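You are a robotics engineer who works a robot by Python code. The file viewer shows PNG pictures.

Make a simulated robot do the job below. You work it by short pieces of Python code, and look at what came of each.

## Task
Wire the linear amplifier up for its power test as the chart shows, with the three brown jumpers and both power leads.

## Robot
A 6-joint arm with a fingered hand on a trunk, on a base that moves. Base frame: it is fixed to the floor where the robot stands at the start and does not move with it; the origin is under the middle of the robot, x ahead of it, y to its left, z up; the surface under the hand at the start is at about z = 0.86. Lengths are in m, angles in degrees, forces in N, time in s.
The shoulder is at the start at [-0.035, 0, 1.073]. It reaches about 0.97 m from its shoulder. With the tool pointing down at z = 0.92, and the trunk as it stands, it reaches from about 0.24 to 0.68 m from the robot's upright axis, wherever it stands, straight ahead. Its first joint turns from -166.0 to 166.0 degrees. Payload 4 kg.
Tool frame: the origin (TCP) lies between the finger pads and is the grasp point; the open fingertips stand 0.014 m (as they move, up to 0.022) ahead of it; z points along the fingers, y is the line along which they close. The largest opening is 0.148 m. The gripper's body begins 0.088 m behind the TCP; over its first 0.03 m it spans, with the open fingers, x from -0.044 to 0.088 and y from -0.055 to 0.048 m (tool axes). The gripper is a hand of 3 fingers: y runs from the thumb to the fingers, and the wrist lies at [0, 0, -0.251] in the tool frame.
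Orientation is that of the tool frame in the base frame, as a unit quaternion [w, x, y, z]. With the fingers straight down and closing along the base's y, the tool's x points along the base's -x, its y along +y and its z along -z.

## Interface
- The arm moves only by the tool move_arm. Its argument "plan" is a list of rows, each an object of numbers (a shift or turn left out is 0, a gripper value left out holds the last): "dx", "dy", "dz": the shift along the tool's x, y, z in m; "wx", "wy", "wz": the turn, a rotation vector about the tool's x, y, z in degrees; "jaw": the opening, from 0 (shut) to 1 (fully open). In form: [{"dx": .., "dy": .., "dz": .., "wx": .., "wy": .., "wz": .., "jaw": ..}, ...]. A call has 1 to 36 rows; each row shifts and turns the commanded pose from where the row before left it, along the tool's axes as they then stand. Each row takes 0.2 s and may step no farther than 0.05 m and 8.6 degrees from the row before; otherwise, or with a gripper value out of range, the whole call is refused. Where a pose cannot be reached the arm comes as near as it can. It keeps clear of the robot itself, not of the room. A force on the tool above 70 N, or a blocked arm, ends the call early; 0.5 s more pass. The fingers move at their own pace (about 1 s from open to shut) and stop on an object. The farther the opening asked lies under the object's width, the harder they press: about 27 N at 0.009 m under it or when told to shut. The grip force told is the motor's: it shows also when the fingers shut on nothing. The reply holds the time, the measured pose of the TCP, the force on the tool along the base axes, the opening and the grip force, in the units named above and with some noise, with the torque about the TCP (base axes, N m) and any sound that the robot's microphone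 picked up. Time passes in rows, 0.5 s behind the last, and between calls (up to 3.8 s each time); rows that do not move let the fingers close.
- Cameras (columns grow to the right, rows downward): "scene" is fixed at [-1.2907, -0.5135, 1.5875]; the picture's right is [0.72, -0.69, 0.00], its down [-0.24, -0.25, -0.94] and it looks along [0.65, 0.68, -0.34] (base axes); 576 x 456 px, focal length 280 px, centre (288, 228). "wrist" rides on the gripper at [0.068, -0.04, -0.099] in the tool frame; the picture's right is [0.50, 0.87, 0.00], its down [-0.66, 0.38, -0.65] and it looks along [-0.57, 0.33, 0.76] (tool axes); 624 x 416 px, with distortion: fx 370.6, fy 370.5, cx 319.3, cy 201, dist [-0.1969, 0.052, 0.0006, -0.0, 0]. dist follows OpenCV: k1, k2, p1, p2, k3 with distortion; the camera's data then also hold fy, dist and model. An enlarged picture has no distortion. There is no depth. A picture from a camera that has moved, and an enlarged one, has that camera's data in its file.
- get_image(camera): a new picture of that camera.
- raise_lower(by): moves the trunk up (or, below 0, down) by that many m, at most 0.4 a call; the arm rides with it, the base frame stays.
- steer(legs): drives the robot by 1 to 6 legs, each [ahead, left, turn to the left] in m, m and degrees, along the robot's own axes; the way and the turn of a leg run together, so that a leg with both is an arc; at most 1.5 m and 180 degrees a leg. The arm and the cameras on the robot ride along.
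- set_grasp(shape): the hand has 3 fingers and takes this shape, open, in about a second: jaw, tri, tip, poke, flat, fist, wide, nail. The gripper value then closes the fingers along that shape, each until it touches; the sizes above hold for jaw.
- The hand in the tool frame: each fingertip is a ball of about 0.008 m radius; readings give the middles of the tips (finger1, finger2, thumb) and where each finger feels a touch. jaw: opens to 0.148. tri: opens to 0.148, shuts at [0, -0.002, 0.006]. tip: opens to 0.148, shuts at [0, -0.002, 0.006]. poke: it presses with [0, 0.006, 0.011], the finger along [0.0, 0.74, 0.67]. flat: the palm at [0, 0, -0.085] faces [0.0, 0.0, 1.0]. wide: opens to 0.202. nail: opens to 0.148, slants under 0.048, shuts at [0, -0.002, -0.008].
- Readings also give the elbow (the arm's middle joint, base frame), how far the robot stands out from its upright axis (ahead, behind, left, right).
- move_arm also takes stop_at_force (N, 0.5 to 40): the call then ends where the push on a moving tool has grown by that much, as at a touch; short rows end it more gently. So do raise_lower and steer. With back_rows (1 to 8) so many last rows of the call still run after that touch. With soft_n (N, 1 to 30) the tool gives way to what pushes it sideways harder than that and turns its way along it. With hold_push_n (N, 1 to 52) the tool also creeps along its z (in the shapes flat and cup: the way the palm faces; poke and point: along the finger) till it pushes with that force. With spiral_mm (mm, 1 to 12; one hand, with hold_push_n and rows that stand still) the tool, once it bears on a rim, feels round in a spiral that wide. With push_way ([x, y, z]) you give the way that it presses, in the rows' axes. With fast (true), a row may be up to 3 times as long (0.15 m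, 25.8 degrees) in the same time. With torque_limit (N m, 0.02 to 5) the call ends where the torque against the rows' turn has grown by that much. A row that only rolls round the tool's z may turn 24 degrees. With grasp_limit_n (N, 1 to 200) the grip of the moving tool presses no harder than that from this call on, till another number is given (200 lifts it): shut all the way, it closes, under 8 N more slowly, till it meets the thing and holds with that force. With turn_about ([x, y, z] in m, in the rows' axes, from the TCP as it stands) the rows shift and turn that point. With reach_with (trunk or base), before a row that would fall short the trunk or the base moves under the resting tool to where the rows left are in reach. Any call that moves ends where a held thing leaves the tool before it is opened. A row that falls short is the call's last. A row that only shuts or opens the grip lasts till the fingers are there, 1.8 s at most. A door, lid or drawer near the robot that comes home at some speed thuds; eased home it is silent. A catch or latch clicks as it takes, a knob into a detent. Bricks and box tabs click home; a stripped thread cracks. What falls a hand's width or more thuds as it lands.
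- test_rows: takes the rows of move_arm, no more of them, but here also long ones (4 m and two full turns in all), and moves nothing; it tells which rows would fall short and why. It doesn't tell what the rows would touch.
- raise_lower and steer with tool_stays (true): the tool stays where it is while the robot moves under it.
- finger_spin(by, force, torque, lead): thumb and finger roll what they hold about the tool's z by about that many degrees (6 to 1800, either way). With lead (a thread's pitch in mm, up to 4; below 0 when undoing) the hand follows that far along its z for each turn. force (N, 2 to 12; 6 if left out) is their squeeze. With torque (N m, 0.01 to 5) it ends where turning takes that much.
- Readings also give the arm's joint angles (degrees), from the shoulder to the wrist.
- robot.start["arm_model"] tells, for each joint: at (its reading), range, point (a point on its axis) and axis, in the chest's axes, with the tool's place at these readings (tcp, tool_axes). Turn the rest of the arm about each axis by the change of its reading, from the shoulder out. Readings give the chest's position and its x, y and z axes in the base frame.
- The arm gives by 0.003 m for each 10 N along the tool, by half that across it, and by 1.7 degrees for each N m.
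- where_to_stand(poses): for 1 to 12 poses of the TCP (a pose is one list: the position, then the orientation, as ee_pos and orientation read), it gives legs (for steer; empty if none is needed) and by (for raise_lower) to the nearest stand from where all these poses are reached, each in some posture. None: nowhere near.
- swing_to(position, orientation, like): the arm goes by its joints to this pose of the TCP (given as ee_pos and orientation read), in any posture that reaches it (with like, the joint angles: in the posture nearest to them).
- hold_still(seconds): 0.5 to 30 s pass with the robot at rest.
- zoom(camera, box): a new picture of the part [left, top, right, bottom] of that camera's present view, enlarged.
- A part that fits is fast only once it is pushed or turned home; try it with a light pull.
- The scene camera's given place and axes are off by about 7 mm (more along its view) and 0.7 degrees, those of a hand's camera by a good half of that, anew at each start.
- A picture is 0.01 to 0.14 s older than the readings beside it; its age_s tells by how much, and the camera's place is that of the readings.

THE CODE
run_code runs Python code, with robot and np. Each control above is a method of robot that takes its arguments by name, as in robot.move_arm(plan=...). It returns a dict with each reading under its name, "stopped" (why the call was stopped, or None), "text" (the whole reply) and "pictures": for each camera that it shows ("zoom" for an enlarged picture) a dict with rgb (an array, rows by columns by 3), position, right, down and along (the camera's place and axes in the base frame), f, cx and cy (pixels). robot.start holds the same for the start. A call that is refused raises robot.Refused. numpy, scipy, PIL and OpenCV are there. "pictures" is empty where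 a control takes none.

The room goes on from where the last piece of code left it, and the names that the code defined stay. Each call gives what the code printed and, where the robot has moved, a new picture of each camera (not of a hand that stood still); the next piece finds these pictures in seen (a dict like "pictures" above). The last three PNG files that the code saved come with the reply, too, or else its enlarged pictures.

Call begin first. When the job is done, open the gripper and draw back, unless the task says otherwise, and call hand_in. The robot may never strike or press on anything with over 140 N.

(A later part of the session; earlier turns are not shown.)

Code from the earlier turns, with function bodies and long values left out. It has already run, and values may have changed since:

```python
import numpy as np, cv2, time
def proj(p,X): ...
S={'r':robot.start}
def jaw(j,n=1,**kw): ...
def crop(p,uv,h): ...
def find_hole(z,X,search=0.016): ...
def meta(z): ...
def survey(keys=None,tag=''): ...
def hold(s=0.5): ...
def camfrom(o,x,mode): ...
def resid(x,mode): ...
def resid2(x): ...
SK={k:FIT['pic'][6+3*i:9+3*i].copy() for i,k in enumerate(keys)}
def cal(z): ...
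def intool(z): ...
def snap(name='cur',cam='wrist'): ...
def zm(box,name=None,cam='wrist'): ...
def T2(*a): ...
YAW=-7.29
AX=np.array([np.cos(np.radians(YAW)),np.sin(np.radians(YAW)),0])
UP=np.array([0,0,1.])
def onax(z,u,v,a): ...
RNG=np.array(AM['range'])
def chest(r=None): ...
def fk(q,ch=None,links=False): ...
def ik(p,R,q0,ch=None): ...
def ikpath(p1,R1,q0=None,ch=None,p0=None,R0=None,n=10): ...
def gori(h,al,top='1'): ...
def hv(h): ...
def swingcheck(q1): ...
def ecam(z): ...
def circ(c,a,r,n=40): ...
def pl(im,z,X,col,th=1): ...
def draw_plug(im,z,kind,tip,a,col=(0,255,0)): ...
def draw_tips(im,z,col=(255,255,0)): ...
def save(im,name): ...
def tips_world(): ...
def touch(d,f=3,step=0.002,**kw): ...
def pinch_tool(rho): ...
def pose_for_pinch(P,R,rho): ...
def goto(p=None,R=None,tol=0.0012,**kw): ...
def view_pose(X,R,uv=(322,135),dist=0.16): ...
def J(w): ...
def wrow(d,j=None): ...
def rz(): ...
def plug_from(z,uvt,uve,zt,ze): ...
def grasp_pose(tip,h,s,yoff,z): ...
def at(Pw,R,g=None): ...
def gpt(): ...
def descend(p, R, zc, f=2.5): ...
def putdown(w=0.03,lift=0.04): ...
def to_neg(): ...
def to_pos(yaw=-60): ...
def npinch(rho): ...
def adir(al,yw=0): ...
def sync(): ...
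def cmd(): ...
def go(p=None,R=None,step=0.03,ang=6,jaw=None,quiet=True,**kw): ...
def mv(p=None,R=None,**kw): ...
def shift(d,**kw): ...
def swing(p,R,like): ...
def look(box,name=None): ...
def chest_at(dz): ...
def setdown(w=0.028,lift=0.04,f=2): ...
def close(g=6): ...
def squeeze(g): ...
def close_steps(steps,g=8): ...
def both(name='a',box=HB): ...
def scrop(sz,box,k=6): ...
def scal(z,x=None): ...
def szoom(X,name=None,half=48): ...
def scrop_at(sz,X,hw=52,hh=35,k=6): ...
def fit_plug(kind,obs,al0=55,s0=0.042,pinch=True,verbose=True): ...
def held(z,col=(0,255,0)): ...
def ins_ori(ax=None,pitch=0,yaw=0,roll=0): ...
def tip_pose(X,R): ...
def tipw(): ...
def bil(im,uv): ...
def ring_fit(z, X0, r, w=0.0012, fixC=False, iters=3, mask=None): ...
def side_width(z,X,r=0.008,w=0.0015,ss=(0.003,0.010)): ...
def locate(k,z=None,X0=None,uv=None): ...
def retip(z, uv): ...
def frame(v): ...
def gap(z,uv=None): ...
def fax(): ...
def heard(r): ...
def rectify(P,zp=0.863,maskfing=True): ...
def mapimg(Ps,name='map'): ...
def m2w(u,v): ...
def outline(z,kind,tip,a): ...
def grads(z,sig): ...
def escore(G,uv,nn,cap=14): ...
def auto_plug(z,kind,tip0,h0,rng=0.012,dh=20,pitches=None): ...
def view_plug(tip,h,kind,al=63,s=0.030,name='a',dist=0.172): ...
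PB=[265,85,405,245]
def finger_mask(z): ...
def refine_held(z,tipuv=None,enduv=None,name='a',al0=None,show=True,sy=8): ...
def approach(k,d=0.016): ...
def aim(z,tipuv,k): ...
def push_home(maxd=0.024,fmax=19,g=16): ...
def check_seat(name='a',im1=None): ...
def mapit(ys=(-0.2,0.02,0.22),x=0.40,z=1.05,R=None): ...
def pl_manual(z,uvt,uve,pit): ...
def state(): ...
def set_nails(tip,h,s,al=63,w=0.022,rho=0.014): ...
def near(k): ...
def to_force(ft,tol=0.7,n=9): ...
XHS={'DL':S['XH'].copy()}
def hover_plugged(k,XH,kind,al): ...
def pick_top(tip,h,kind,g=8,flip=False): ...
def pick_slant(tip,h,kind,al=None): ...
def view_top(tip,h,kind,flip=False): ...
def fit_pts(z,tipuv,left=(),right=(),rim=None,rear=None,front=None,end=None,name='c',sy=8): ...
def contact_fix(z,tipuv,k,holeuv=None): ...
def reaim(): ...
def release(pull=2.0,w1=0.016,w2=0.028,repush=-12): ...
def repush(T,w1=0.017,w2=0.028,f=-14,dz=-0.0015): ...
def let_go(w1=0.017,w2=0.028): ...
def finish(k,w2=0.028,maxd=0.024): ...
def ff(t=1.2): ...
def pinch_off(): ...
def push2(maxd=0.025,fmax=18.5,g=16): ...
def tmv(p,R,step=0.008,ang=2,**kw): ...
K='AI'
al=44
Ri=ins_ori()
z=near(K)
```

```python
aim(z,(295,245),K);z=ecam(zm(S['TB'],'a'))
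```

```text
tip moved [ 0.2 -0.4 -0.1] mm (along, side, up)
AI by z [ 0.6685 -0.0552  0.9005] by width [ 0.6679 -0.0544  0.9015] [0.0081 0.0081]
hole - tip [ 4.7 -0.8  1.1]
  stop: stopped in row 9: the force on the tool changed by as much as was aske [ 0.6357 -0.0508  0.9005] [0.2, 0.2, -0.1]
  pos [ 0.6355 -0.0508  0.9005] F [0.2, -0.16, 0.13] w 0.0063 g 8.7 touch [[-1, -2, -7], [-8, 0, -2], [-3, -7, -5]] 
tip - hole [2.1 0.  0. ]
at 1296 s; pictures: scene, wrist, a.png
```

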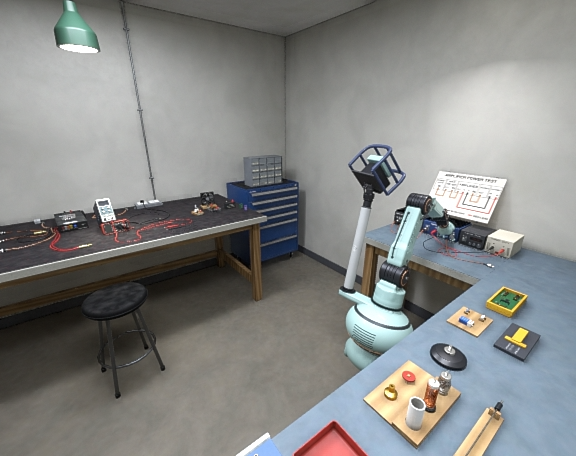

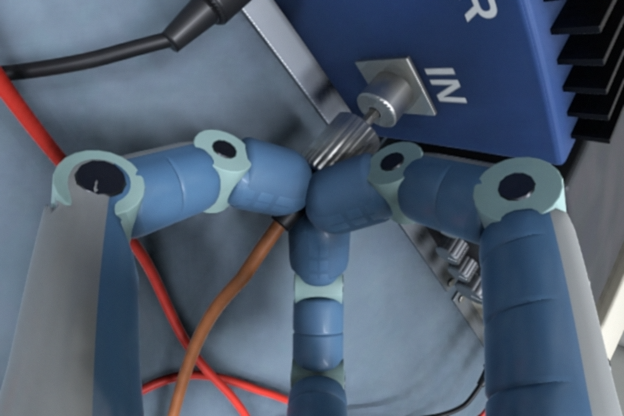

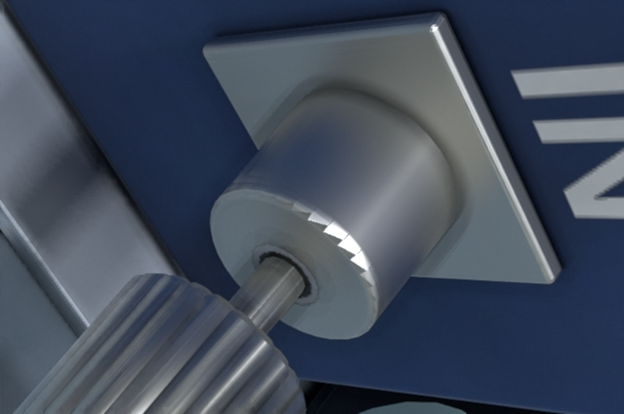

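```python
print(pinch_off())
sn=push2();print(sn)
if sn: let_go(w2=0.021);XHS[K]=S['XH'].copy()
```

```text
[-39.9   1.4  -0.7]
4.1 [-3.   0.2 -0.7] 0.0065 []
6.1 [-4.5 -0.2 -0.8] 0.0065 []
8.1 [-5.3  0.5 -0.1] 0.0063 []
10.1 [-9.6  0.4 -0.4] 0.0064 []
12.1 [-11.8   0.3  -0.7] 0.0072 []
   side [-0.3321 -0.34  ]
14.1 [-10.1   0.2   0.2] 0.0072 []
   side [-0.3333  0.    ]
16.1 [-12.7   1.7   1. ] 0.0072 ['heard: snap']
  off by [-0.0055  0.0017  0.0019] 0.73
18.1 [-16.2   1.9   0.5] 0.0073 []
  pos [ 0.646  -0.0519  0.903 ] F [-15.84, 3.92, 0.5] w 0.0073 g 16.0 touch [[-1, -2, -6], [-8, -1, -3], [-3, -9, -3]] 
True
  f -11.4 ;  f -2.5 ;  pos [ 0.6269 -0.0501  0.9319] F [-0.2, -0.33, 0.53] w 0.0196 g 0.1 touch [None, None, None]
at 1318 s; pictures: scene, wrist, a.png, b.png
```

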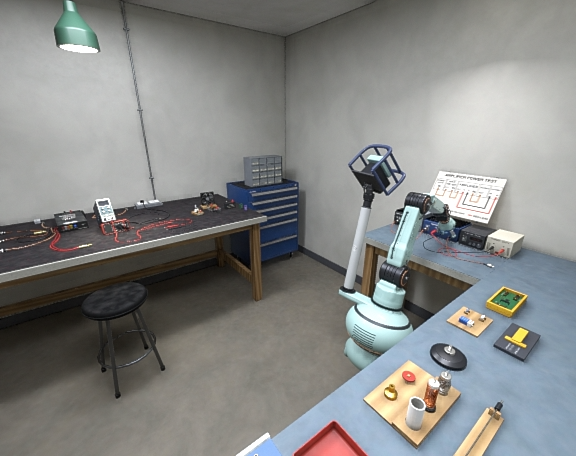

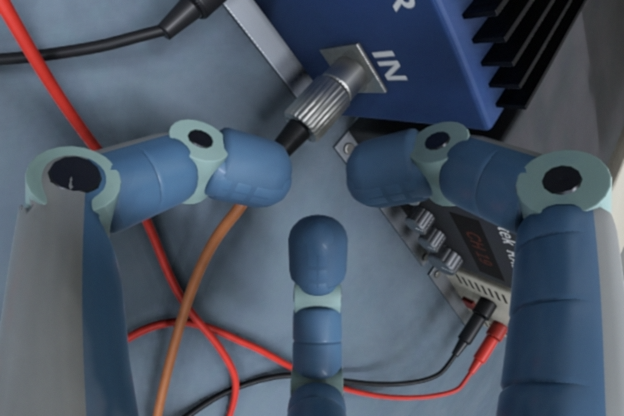

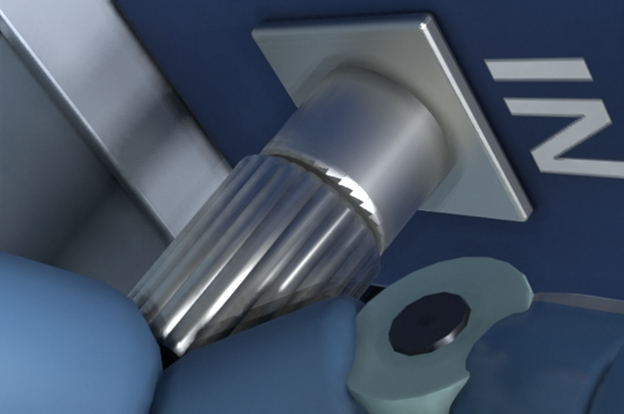

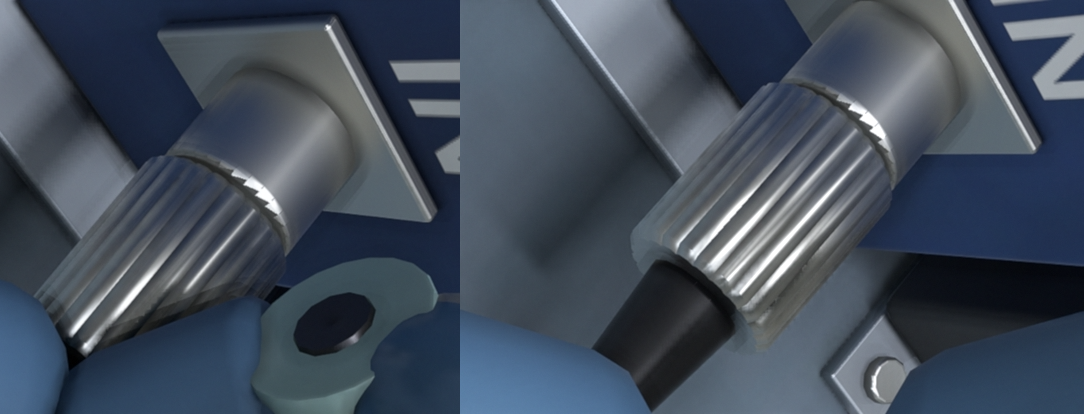

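```python
shift([-0.04,0,0.04],step=0.02)
jaw(J(0.036))
mv([0.50,-0.15,0.99],gori(-35,62))
mv([0.44,-0.26,0.975],gori(-72,55));hold();sync()
print(S['r']['joint angles'])
zs=szoom(np.array([0.44,-0.3,0.87]),'b',half=30)
P=ecam(snap());save(P['rgb'],'a')
```

```text
[20.8, -4.9, 0.0, 97.4, -27.1, 55.6, 124.5]
at 1323 s; pictures: scene, wrist, b.png, a.png
```

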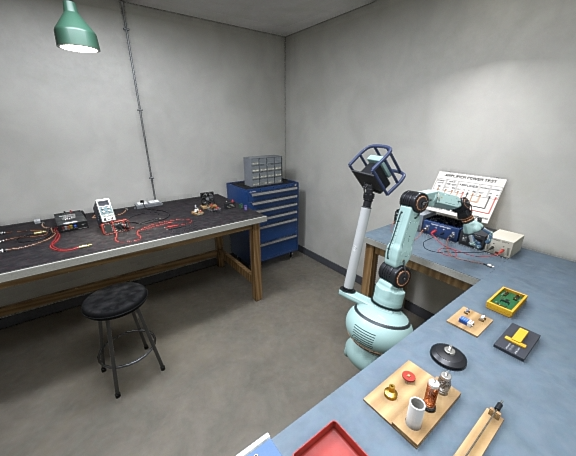

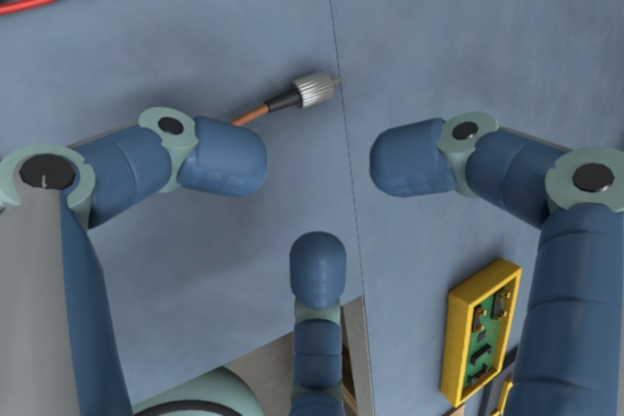

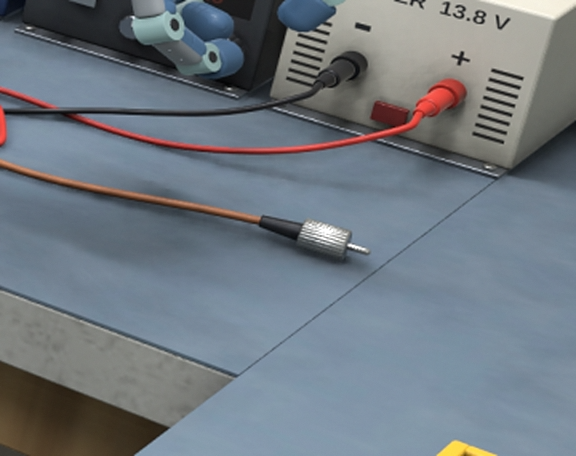

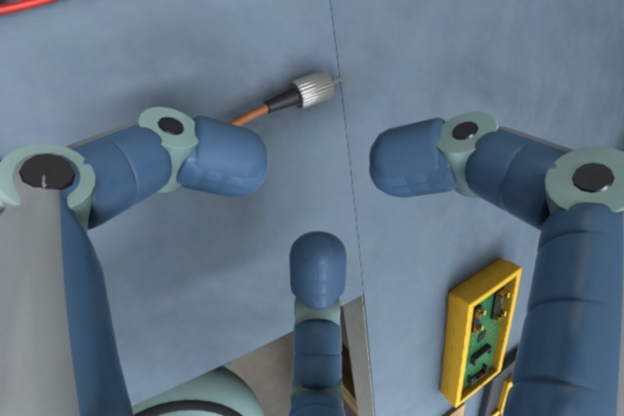

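```python
t,hh=pl_manual(P,(342,80),(267,107),8)
Rt=gori(hh,50);qs,e=ikpath(np.array([t[0],t[1],0.875])-hv(hh)*0.035,Rt,n=6);print(qs.round(0),e,RNG[6])
```

```text
tip [ 0.4446 -0.3385  0.8737] end [ 0.4444 -0.2892  0.8662] len 0.0499 head -89.7
[[ 20.  -3.   0.  99. -30.  55. 130.]
 [ 20.  -2.   0.  99. -33.  54. 135.]
 [ 20.   0.   0. 100. -36.  53. 140.]
 [ 20.   2.   0. 101. -38.  53. 146.]
 [ 20.   5.   0. 101. -40.  53. 151.]
 [ 20.   7.   0. 101. -43.  53. 156.]] 1.0554276899273797e-05 [-172.  172.]
at 1323 s; pictures: none, as the robot has not moved
```

```python
tip,h,Zq=view_plug(t,hh,'pl',al=50,name='c');print(tip,h);state()
```

```text
[15.8, 3.3, 0.0, 98.7, -41.1, 59.2, 154.7]
plug [ 0.4443 -0.3411  0.8692] head -90.2 pitch 0 score 0.54
[ 0.4443 -0.3411  0.8692] -90.18331219344418
  pos [ 0.4475 -0.2719  0.914 ] F [-0.25, -0.13, 0.02] w 0.0347 g 0.0 touch [None, None, None]
at 1325 s; pictures: scene, wrist, c.png
```

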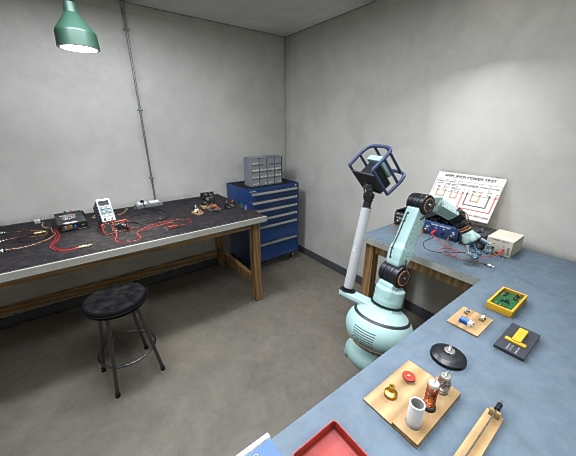

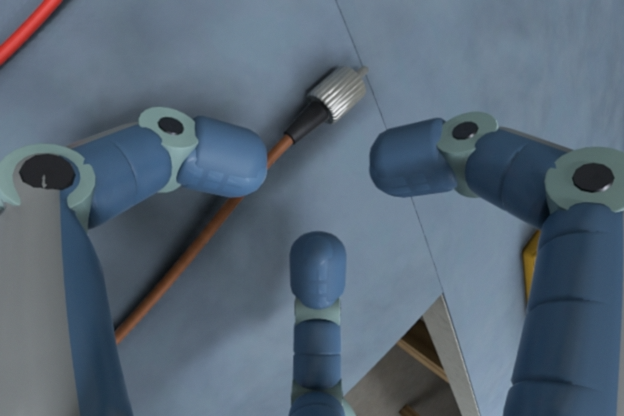

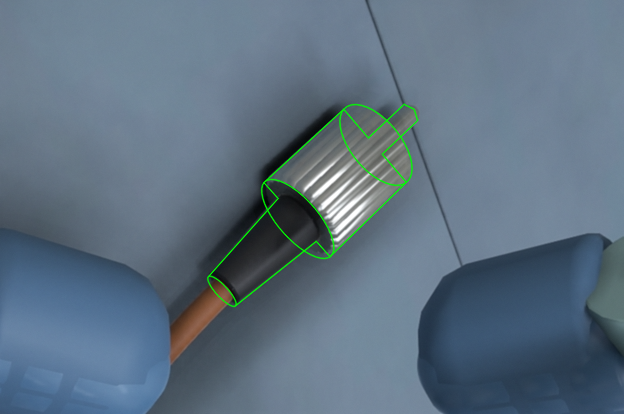

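```python
ok=pick_slant(tip,h,'pl');print(ok)
if S['r']['width']>0.003: squeeze(13)
z=look(PB,'b')
```

```text
stop: stopped in row 3: the force on the tool changed by as much as was aske [ 0.4449 -0.3071  0.8714] [-0.1, -1.2, 0.9]
  pos [ 0.4449 -0.3071  0.8715] F [0.01, -0.46, 1.19] w 0.026 g 0.1 touch [None, None, [-6, -45, -7]] 
  tips z [0.8919 0.872  0.8712]
  pos [ 0.4438 -0.3066  0.8714] F [-0.04, 0.31, 0.25] w 0.0175 g 0.1 touch [None, None, None] 
  pos [ 0.4438 -0.3064  0.8714] F [0.13, -0.08, 2.46] w 0.0132 g 5.6 touch [[7, 1, -4], [-8, -1, -4], [-4, -8, -2]] 
  pos [ 0.4438 -0.3063  0.8712] F [0.15, -1.09, 4.7] w 0.0132 g 8.2 touch [[8, 1, -5], [-9, 0, -4], [-5, -8, -2]] 
  pos [ 0.4442 -0.3068  0.8982] F [0.22, 0.12, -0.4] w 0.0117 g 4.1 touch [None, [-7, 0, -4], [-4, -8, -4]] 
False
  pos [ 0.4442 -0.3068  0.8982] F [-0.23, 0.08, -0.22] w 0.0095 g 5.1 touch [None, [-7, -1, -4], [-4, -8, -2]]
at 1338 s; pictures: scene, wrist, a.png, b.png
```

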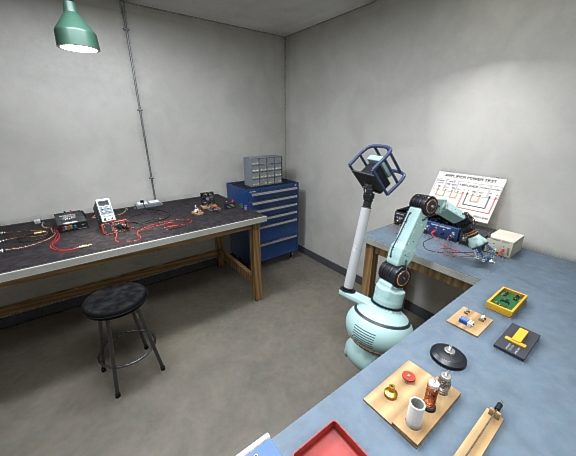

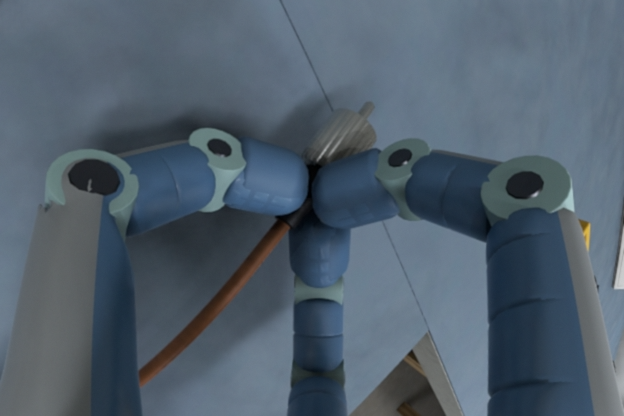

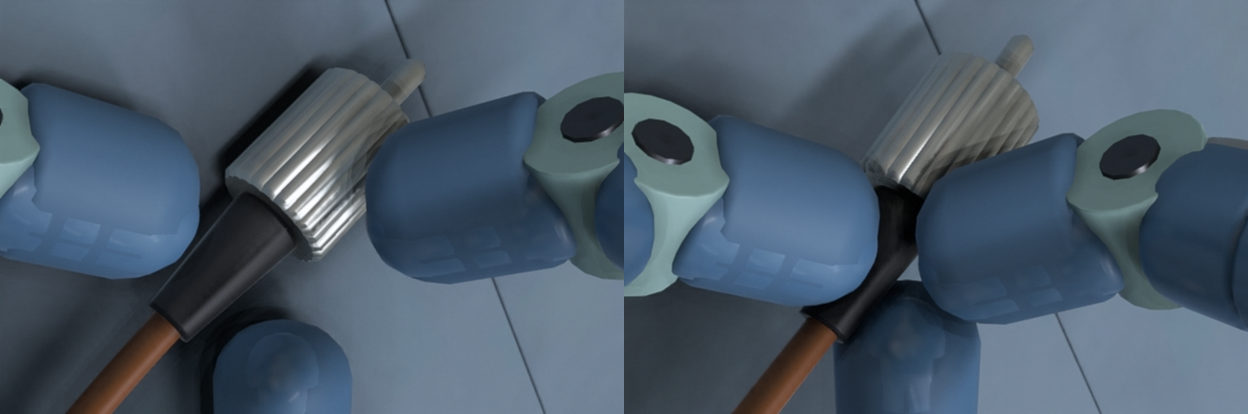

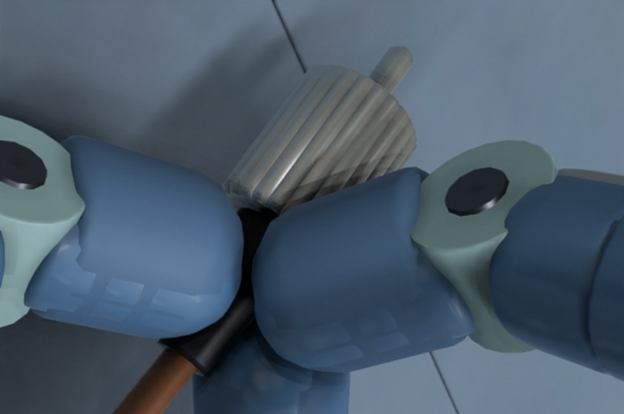

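```python
squeeze(14);squeeze(16);z=look(PB,'b');print(S['r']['fingertips'])
```

```text
pos [ 0.4442 -0.3068  0.8982] F [0.43, -0.2, -0.4] w 0.0092 g 6.8 touch [None, [-8, -1, -3], [-4, -7, -4]] 
  pos [ 0.4442 -0.3068  0.8982] F [0.23, 0.08, -0.22] w 0.0083 g 7.5 touch [None, [-7, -2, -3], [-3, -8, -3]] 
[[0.006, 0.003, -0.0121], [-0.0106, 0.0055, -0.0089], [-0.0003, -0.0126, -0.0081]]
at 1342 s; pictures: scene, wrist, b.png
```

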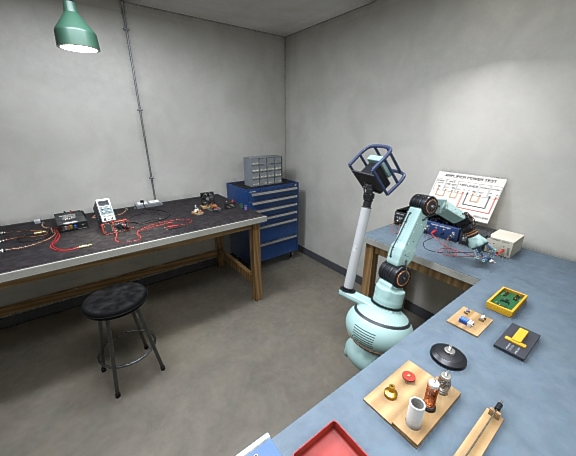

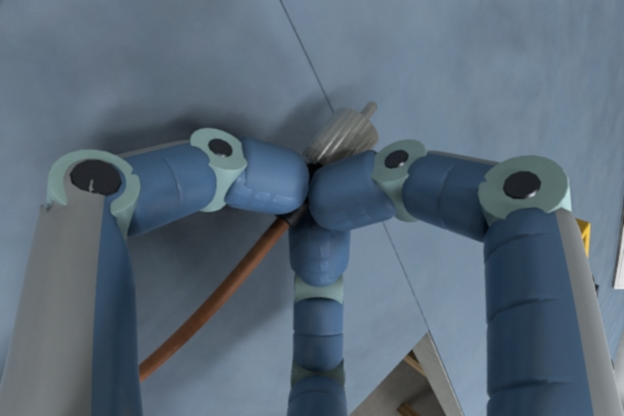

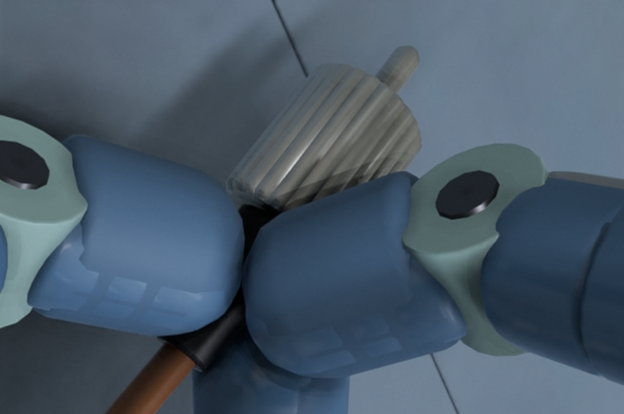

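```python
K='RA'
for p,hd,a in (([0.465,-0.275,0.915],-60,50),([0.50,-0.20,0.93],-28,50),([0.55,-0.125,0.925],-8,50)):
    r=mv(p,gori(hd,a),step=0.01,ang=3);state()
    if r['stopped']: break
print(S['r']['joint angles'])
z=look(PB,'a');zs=szoom(np.array([0.52,-0.12,0.88]),'b',half=40)
```

```text
pos [ 0.4651 -0.275   0.9165] F [0.0, -0.1, -0.4] w 0.0083 g 7.1 touch [None, [-9, -1, -3], [-4, -8, -5]] 
  pos [ 0.5024 -0.2017  0.9294] F [0.1, 0.5, -1.1] w 0.0075 g 11.7 touch [[-1, -1, -7], [-8, -1, -3], [-4, -6, -3]] 
  pos [ 0.5488 -0.1262  0.9268] F [-0.7, 0.3, 0.6] w 0.0075 g 11.1 touch [[0, -1, -7], [-7, -1, -3], [-3, -8, -4]] 
[17.0, -5.0, 0.0, 107.9, 20.0, 25.0, 37.7]
at 1350 s; pictures: scene, wrist, a.png, b.png
```

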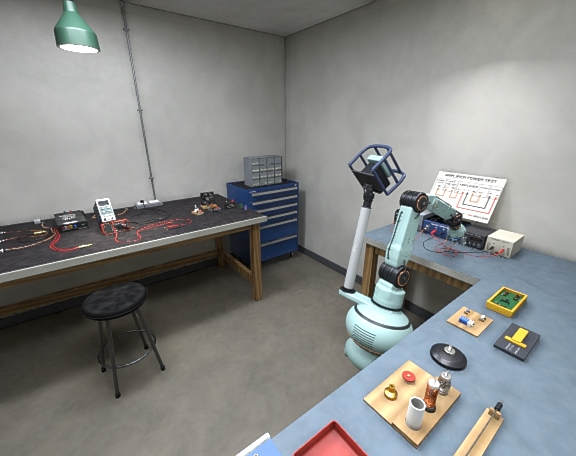

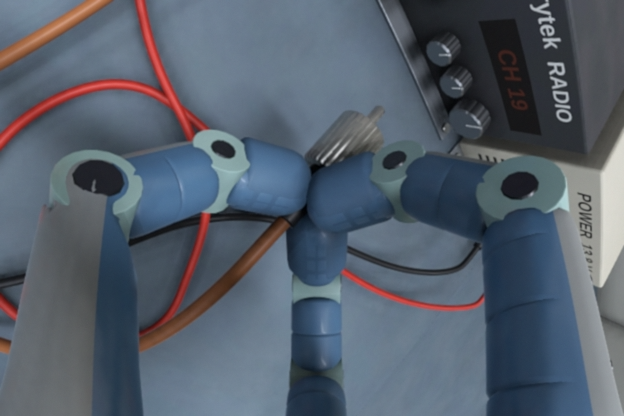

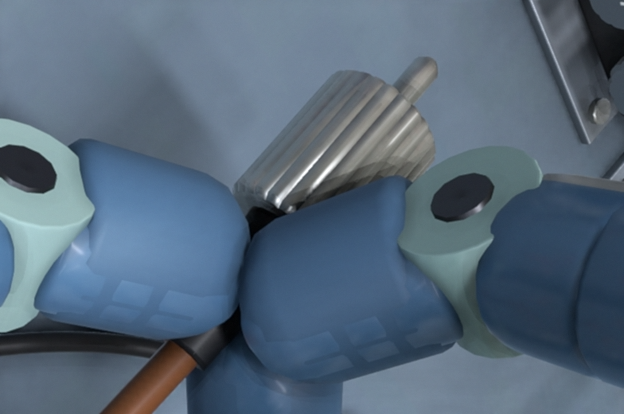

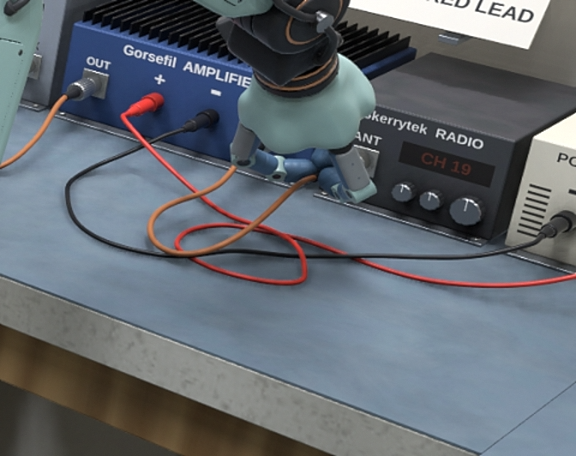

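```python
al=46;S['tip']=np.array([-0.005,-0.003,-0.003])+adir(al)*0.045;S['ax']=adir(al)
im=refine_held(z,(428,66),(186,353),name='c')
Ri=ins_ori();mv(tip_pose(SK[K]-AX*0.04+UP*0.002,Ri),Ri,step=0.01,ang=3,stop_at_force=4)
z=look(PB,'a');state();print(S['r']['joint angles']);print(proj(z,tipw()))
```

```text
tip [0.0214 0.0136 0.0282] al,yaw [42.9  0.4] s 0.0444 sd [0.0003 0.0002 0.0006 0.7931 0.5608] n 41 priors [ 2.5  0.8  0.1 -1.4  0.   0.3 -1.3]
  pos [ 0.586  -0.1137  0.9047] F [0.12, -0.48, -0.18] w 0.0053 g 11.3 touch [[-1, 0, -5], [-7, 1, -4], [-2, -6, -2]] 
[14.1, -1.0, 0.0, 110.0, 34.9, 12.8, 23.9]
[[424.403   66.1195]]
at 1353 s; pictures: scene, wrist, c.png, a.png
```

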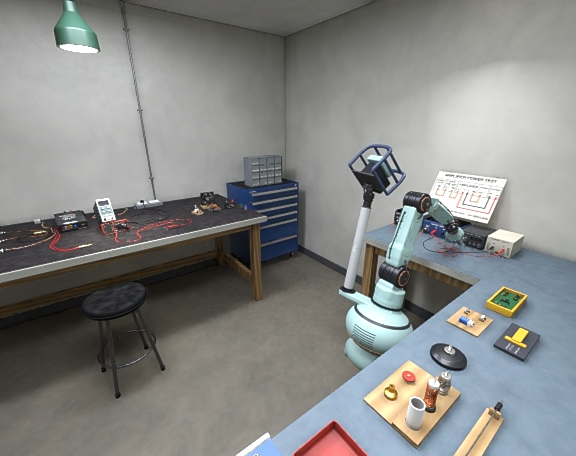

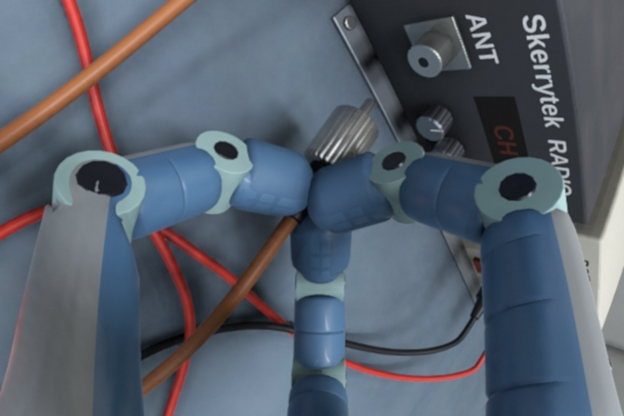

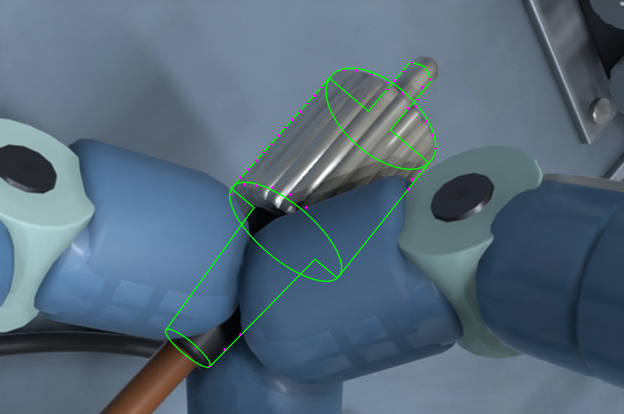

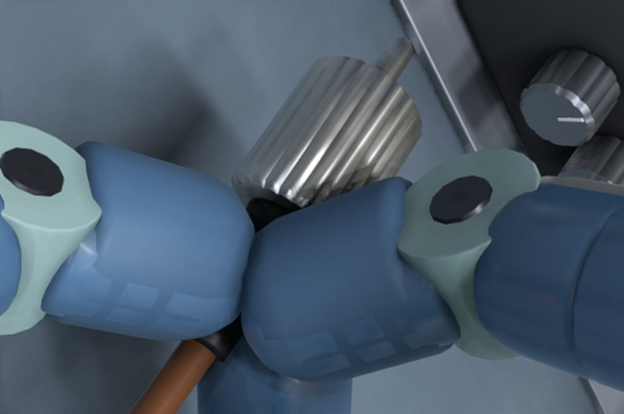

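```python
im=refine_held(z,(405,45),(208,345),name='c')
z=near(K)
```

```text
tip [0.0214 0.0104 0.0311] al,yaw [38.9 -3.5] s 0.0448 sd [0.0003 0.0002 0.0005 0.6481 0.4996] n 41 priors [ 1.4  0.4 -0.4 -0.6  0.5 -2.   0.1]
RA by z [ 0.6603 -0.127   0.9005] by width [ 0.6583 -0.1252  0.9024] [0.0082 0.0082]
[12.3, 1.2, 0.0, 110.0, 36.8, 5.2, 24.6]
  pos [ 0.6163 -0.1187  0.9021] F [0.0, -0.25, -0.07] w 0.0053 g 10.6 touch [[0, 0, -6], [-6, 1, -4], [-3, -6, -3]] 
model tip px [296. 249.]
at 1356 s; pictures: scene, wrist, c.png, b.png, a.png
```

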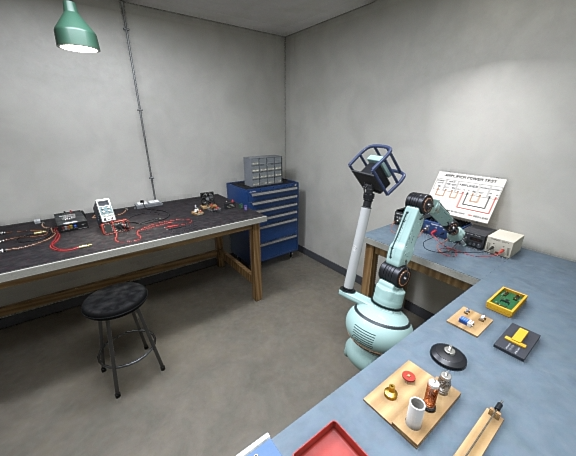

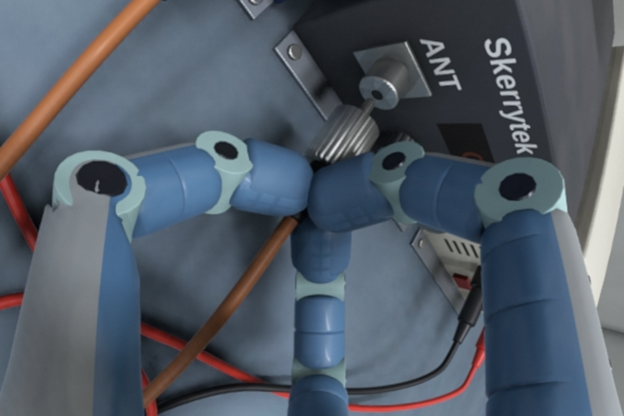

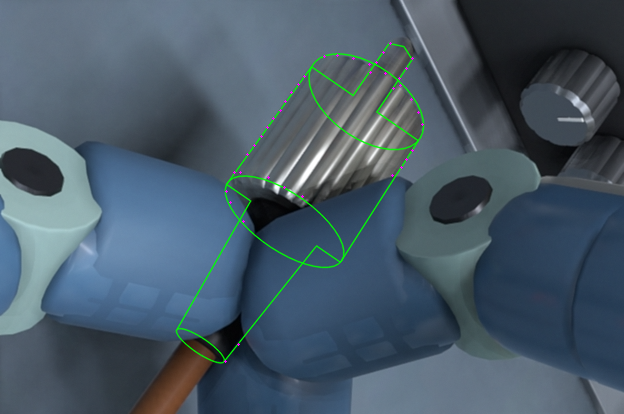

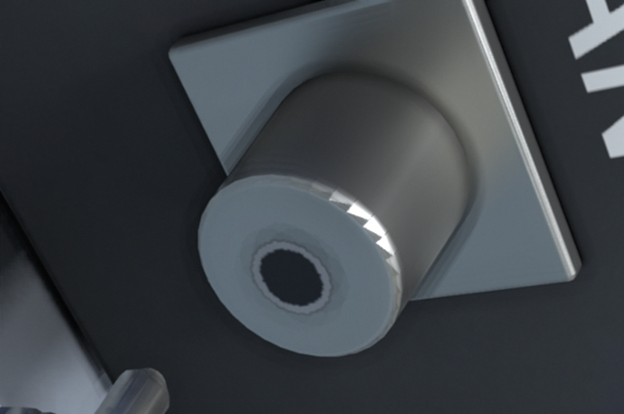

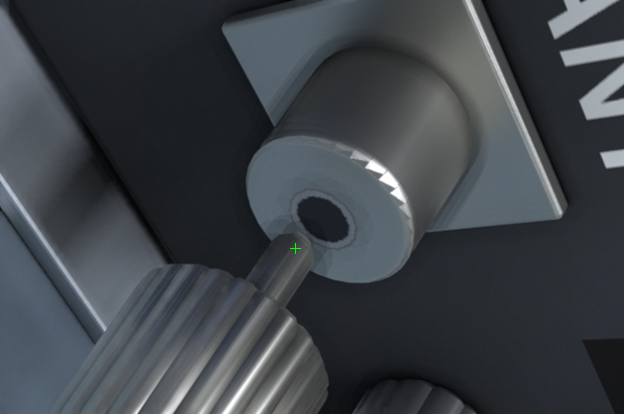

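```python
aim(z,(299,241),K);z=ecam(zm(S['TB'],'a'));print(S['r']['joint angles'])
```

```text
tip moved [ 0.3 -0.6 -0.5] mm (along, side, up)
RA by z [ 0.6598 -0.126   0.9005] by width [ 0.6589 -0.1251  0.9015] [0.0081 0.0081]
hole - tip [ 4.7 -1.2 -0.6]
  stop: stopped in row 9: the force on the tool changed by as much as was aske [ 0.623  -0.1224  0.9017] [-1.1, 0.1, -1.8]
  pos [ 0.6229 -0.1227  0.9018] F [-1.61, 0.52, -0.58] w 0.0045 g 14.3 touch [[-1, 0, -6], [-6, 1, -4], [-2, -6, -4]] 
tip - hole [ 2.5 -0.   0. ]
[12.4, 3.4, 0.0, 106.6, 28.7, 5.7, 32.7]
at 1360 s; pictures: scene, wrist, a.png
```

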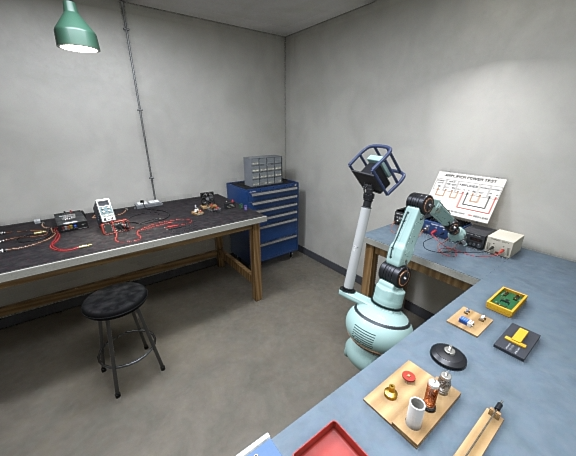

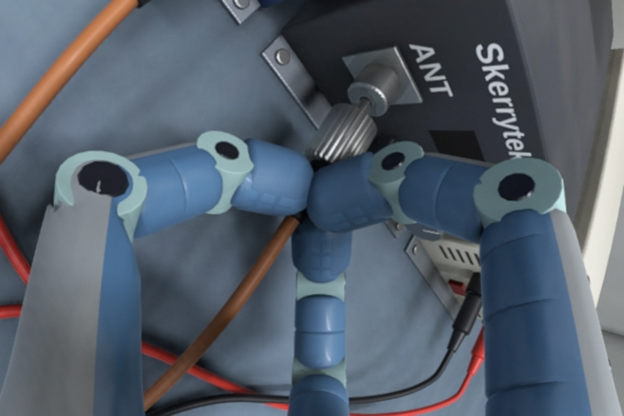

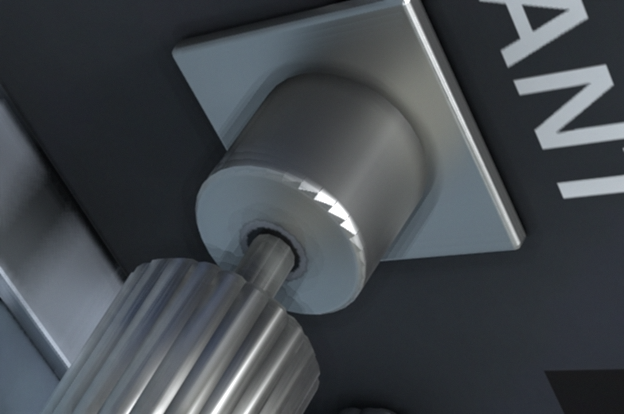

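```python
print(pinch_off())
sn=push2(maxd=0.027);print(sn)
if sn: let_go(w2=0.019);XHS[K]=S['XH'].copy()
```

```text
[-41.8   0.4  -2.2]
4.5 [-3.5  0.4 -0.8] 0.0031 []
6.5 [-5.6  0.8 -1.1] 0.0032 []
8.5 [-9.4  0.4 -1.2] 0.0032 []
   side [ 0.   -0.59]
10.5 [-12.8   0.7  -1.2] 0.003 []
   side [ 0.    -0.595]
12.5 [-14.4   0.2  -0.2] 0.0031 []
   side [-0.5056  0.    ]
14.5 [-12.5   1.6  -0.8] 0.0031 []
   side [ 0.    -0.385]
  off by [-0.0059  0.0013  0.001 ] 0.2
16.5 [-13.6   0.9   0.4] 0.0032 []
18.5 [-16.6   2.    0.4] 0.0039 []
   side [0.3432 0.    ]
  off by [-0.005  -0.0004  0.0032] 0.3
20.5 [-18.2   2.8  -0.1] 0.0041 []
   side [0.7 0. ]
  off by [-0.0071 -0.0002  0.0023] 0.3
22.5 [-20.4   1.9   0. ] 0.0046 []
  pos [ 0.6361 -0.1227  0.9023] F [-19.97, 4.5, 0.02] w 0.0046 g 16.1 touch [[-4, -2, -8], [-7, 1, -4], [-2, -7, -2]] 
False
at 1378 s; pictures: scene, wrist, a.png
```

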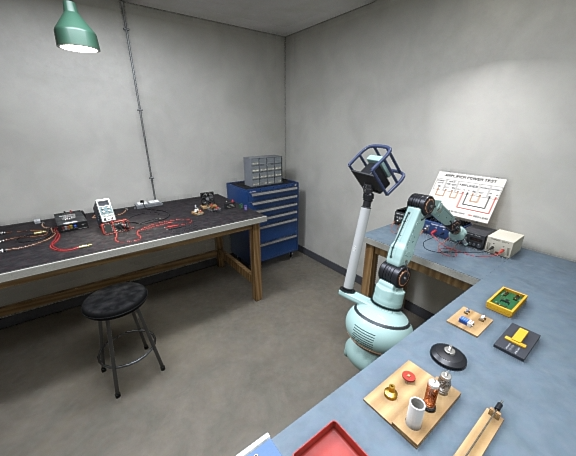

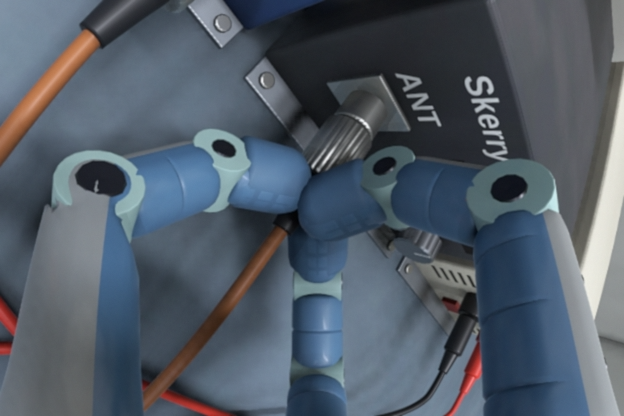

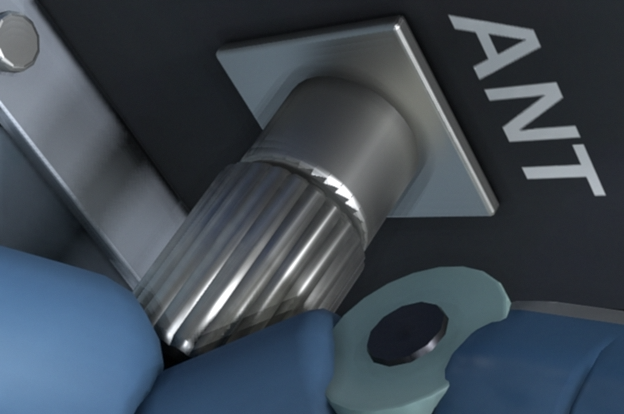

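```python
let_go(w2=0.021);XHS[K]=S['XH'].copy();print(S['r']['joint angles'])
```

```text
f -13.7 ;  f -5.8 ;  f -3.8 ;  pos [ 0.6154 -0.1203  0.9304] F [-0.09, 0.24, -0.25] w 0.0201 g 0.1 touch [None, None, None] 
[12.6, 0.5, 0.0, 105.7, 18.0, 9.2, 43.4]
at 1388 s; pictures: scene, wrist, b.png
```

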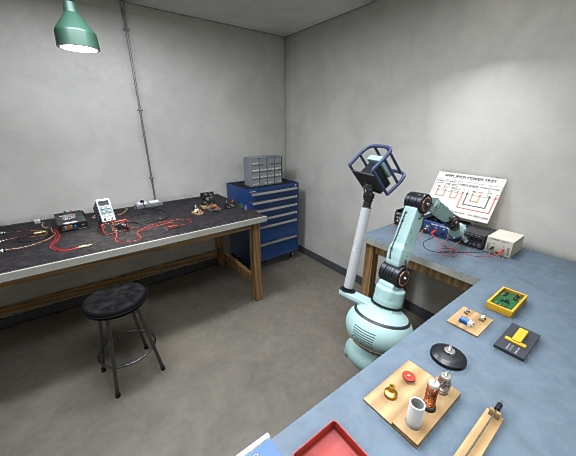

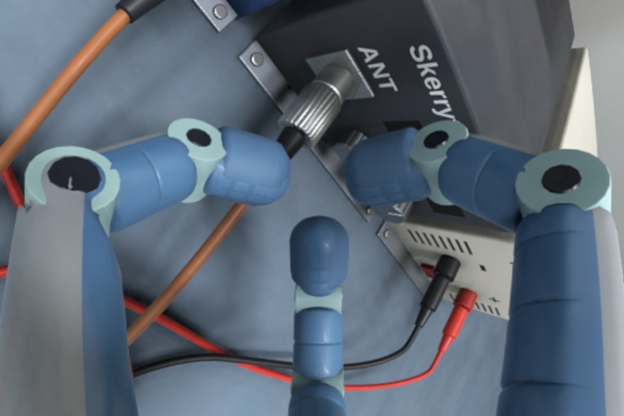

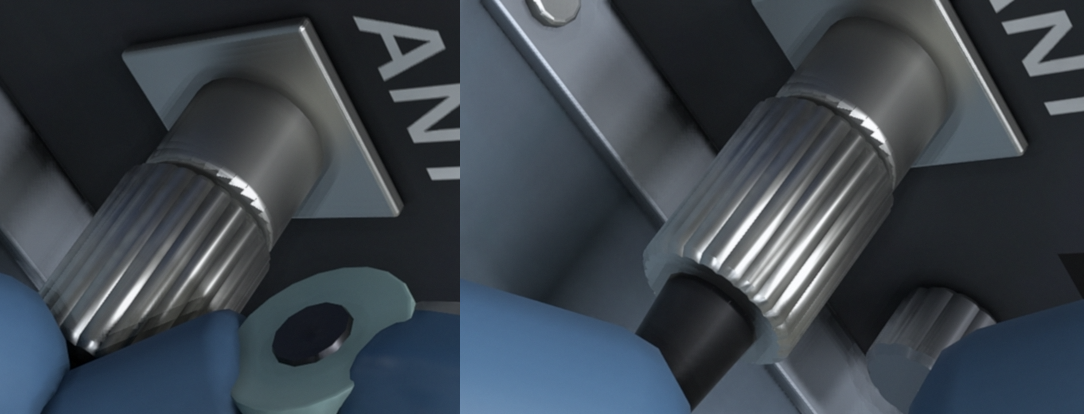

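```python
go(cmd()[0]+np.array([-0.015,0,0.03]),gori(YAW,55),step=0.01,ang=3)
jaw(J(0.04));hold();sync()
Rt=gori(YAW,55);shots={}
def inspect_k(k):
    X=XHS.get(k,SK[k]+[-0.002,-0.003,-0.002]);vp=view_pose(X-AX*0.006,Rt,uv=(335,85),dist=0.165)
    mv(vp,Rt,step=0.025);hold(0.6);sync()
    P=ecam(snap());u,v=proj(P,X-AX*0.006)[0];z=ecam(zm([u-54,v-36,u+54,v+36]));shots[k]=z
    im=z['rgb'][:,105:520].copy();cv2.putText(im,k,(8,28),cv2.FONT_HERSHEY_SIMPLEX,0.9,(0,255,0),2);return im
X=XHS['RA'];vp=view_pose(X-AX*0.006,Rt,uv=(335,85),dist=0.165);print(vp,frame(vp-X))
```

```text
[ 0.6121 -0.1228  0.9425] [-47.7  -3.2  41.4]
at 1391 s; pictures: scene, wrist
```

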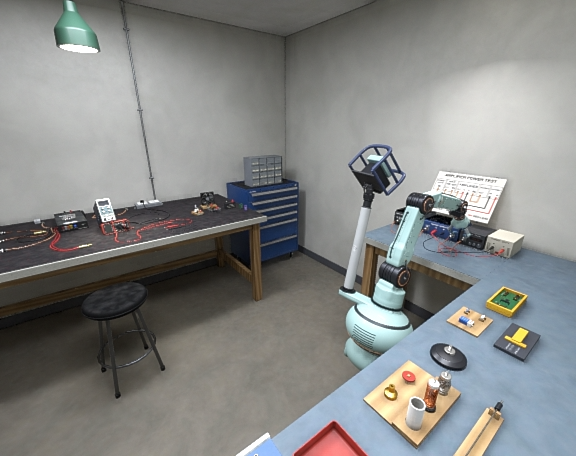

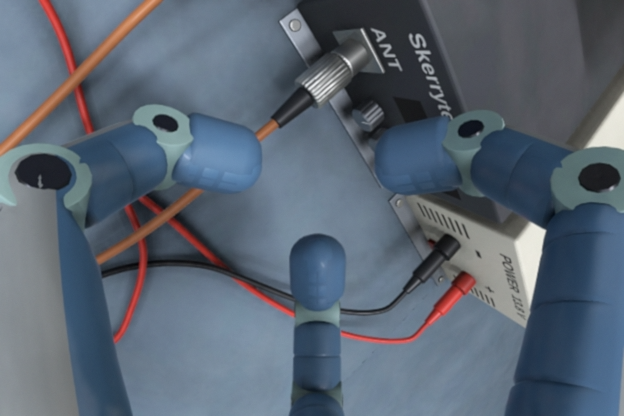

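```python
off=cmd()[0]-XHS['RA'];print(frame(off))
def inspect_k(k):
    X=XHS.get(k,SK[k]+[-0.002,-0.003,-0.002]).copy();X[2]=0.9008
    mv(X+off,Rt,step=0.02);hold(0.6)
    P=ecam(snap());u,v=proj(P,X-AX*0.008)[0];z=ecam(zm([u-54,v-36,u+54,v+36]));shots[k]=z
    im=z['rgb'][:,105:520].copy();cv2.putText(im,k,(8,28),cv2.FONT_HERSHEY_SIMPLEX,0.9,(0,255,0),2);return im
I={}
for k in ('Pp','Pm','RA','AI','Am','Ap','AO','TX','WA','DL'): I[k]=inspect_k(k)
save(np.vstack([np.hstack([I[k] for k in ('RA','AI','AO')]),np.hstack([I[k] for k in ('TX','WA','DL')])]),'a')
save(np.vstack([np.hstack([I[k] for k in ('Pp','Ap')]),np.hstack([I[k] for k in ('Pm','Am')])]),'b');state()
```

```text
[-58.6  -1.2  58.3]
  pos [0.6606 0.3369 0.9607] F [0.13, 0.08, 0.63] w 0.0371 g 0.1 touch [None, None, None]
at 1411 s; pictures: scene, wrist, a.png, b.png
```

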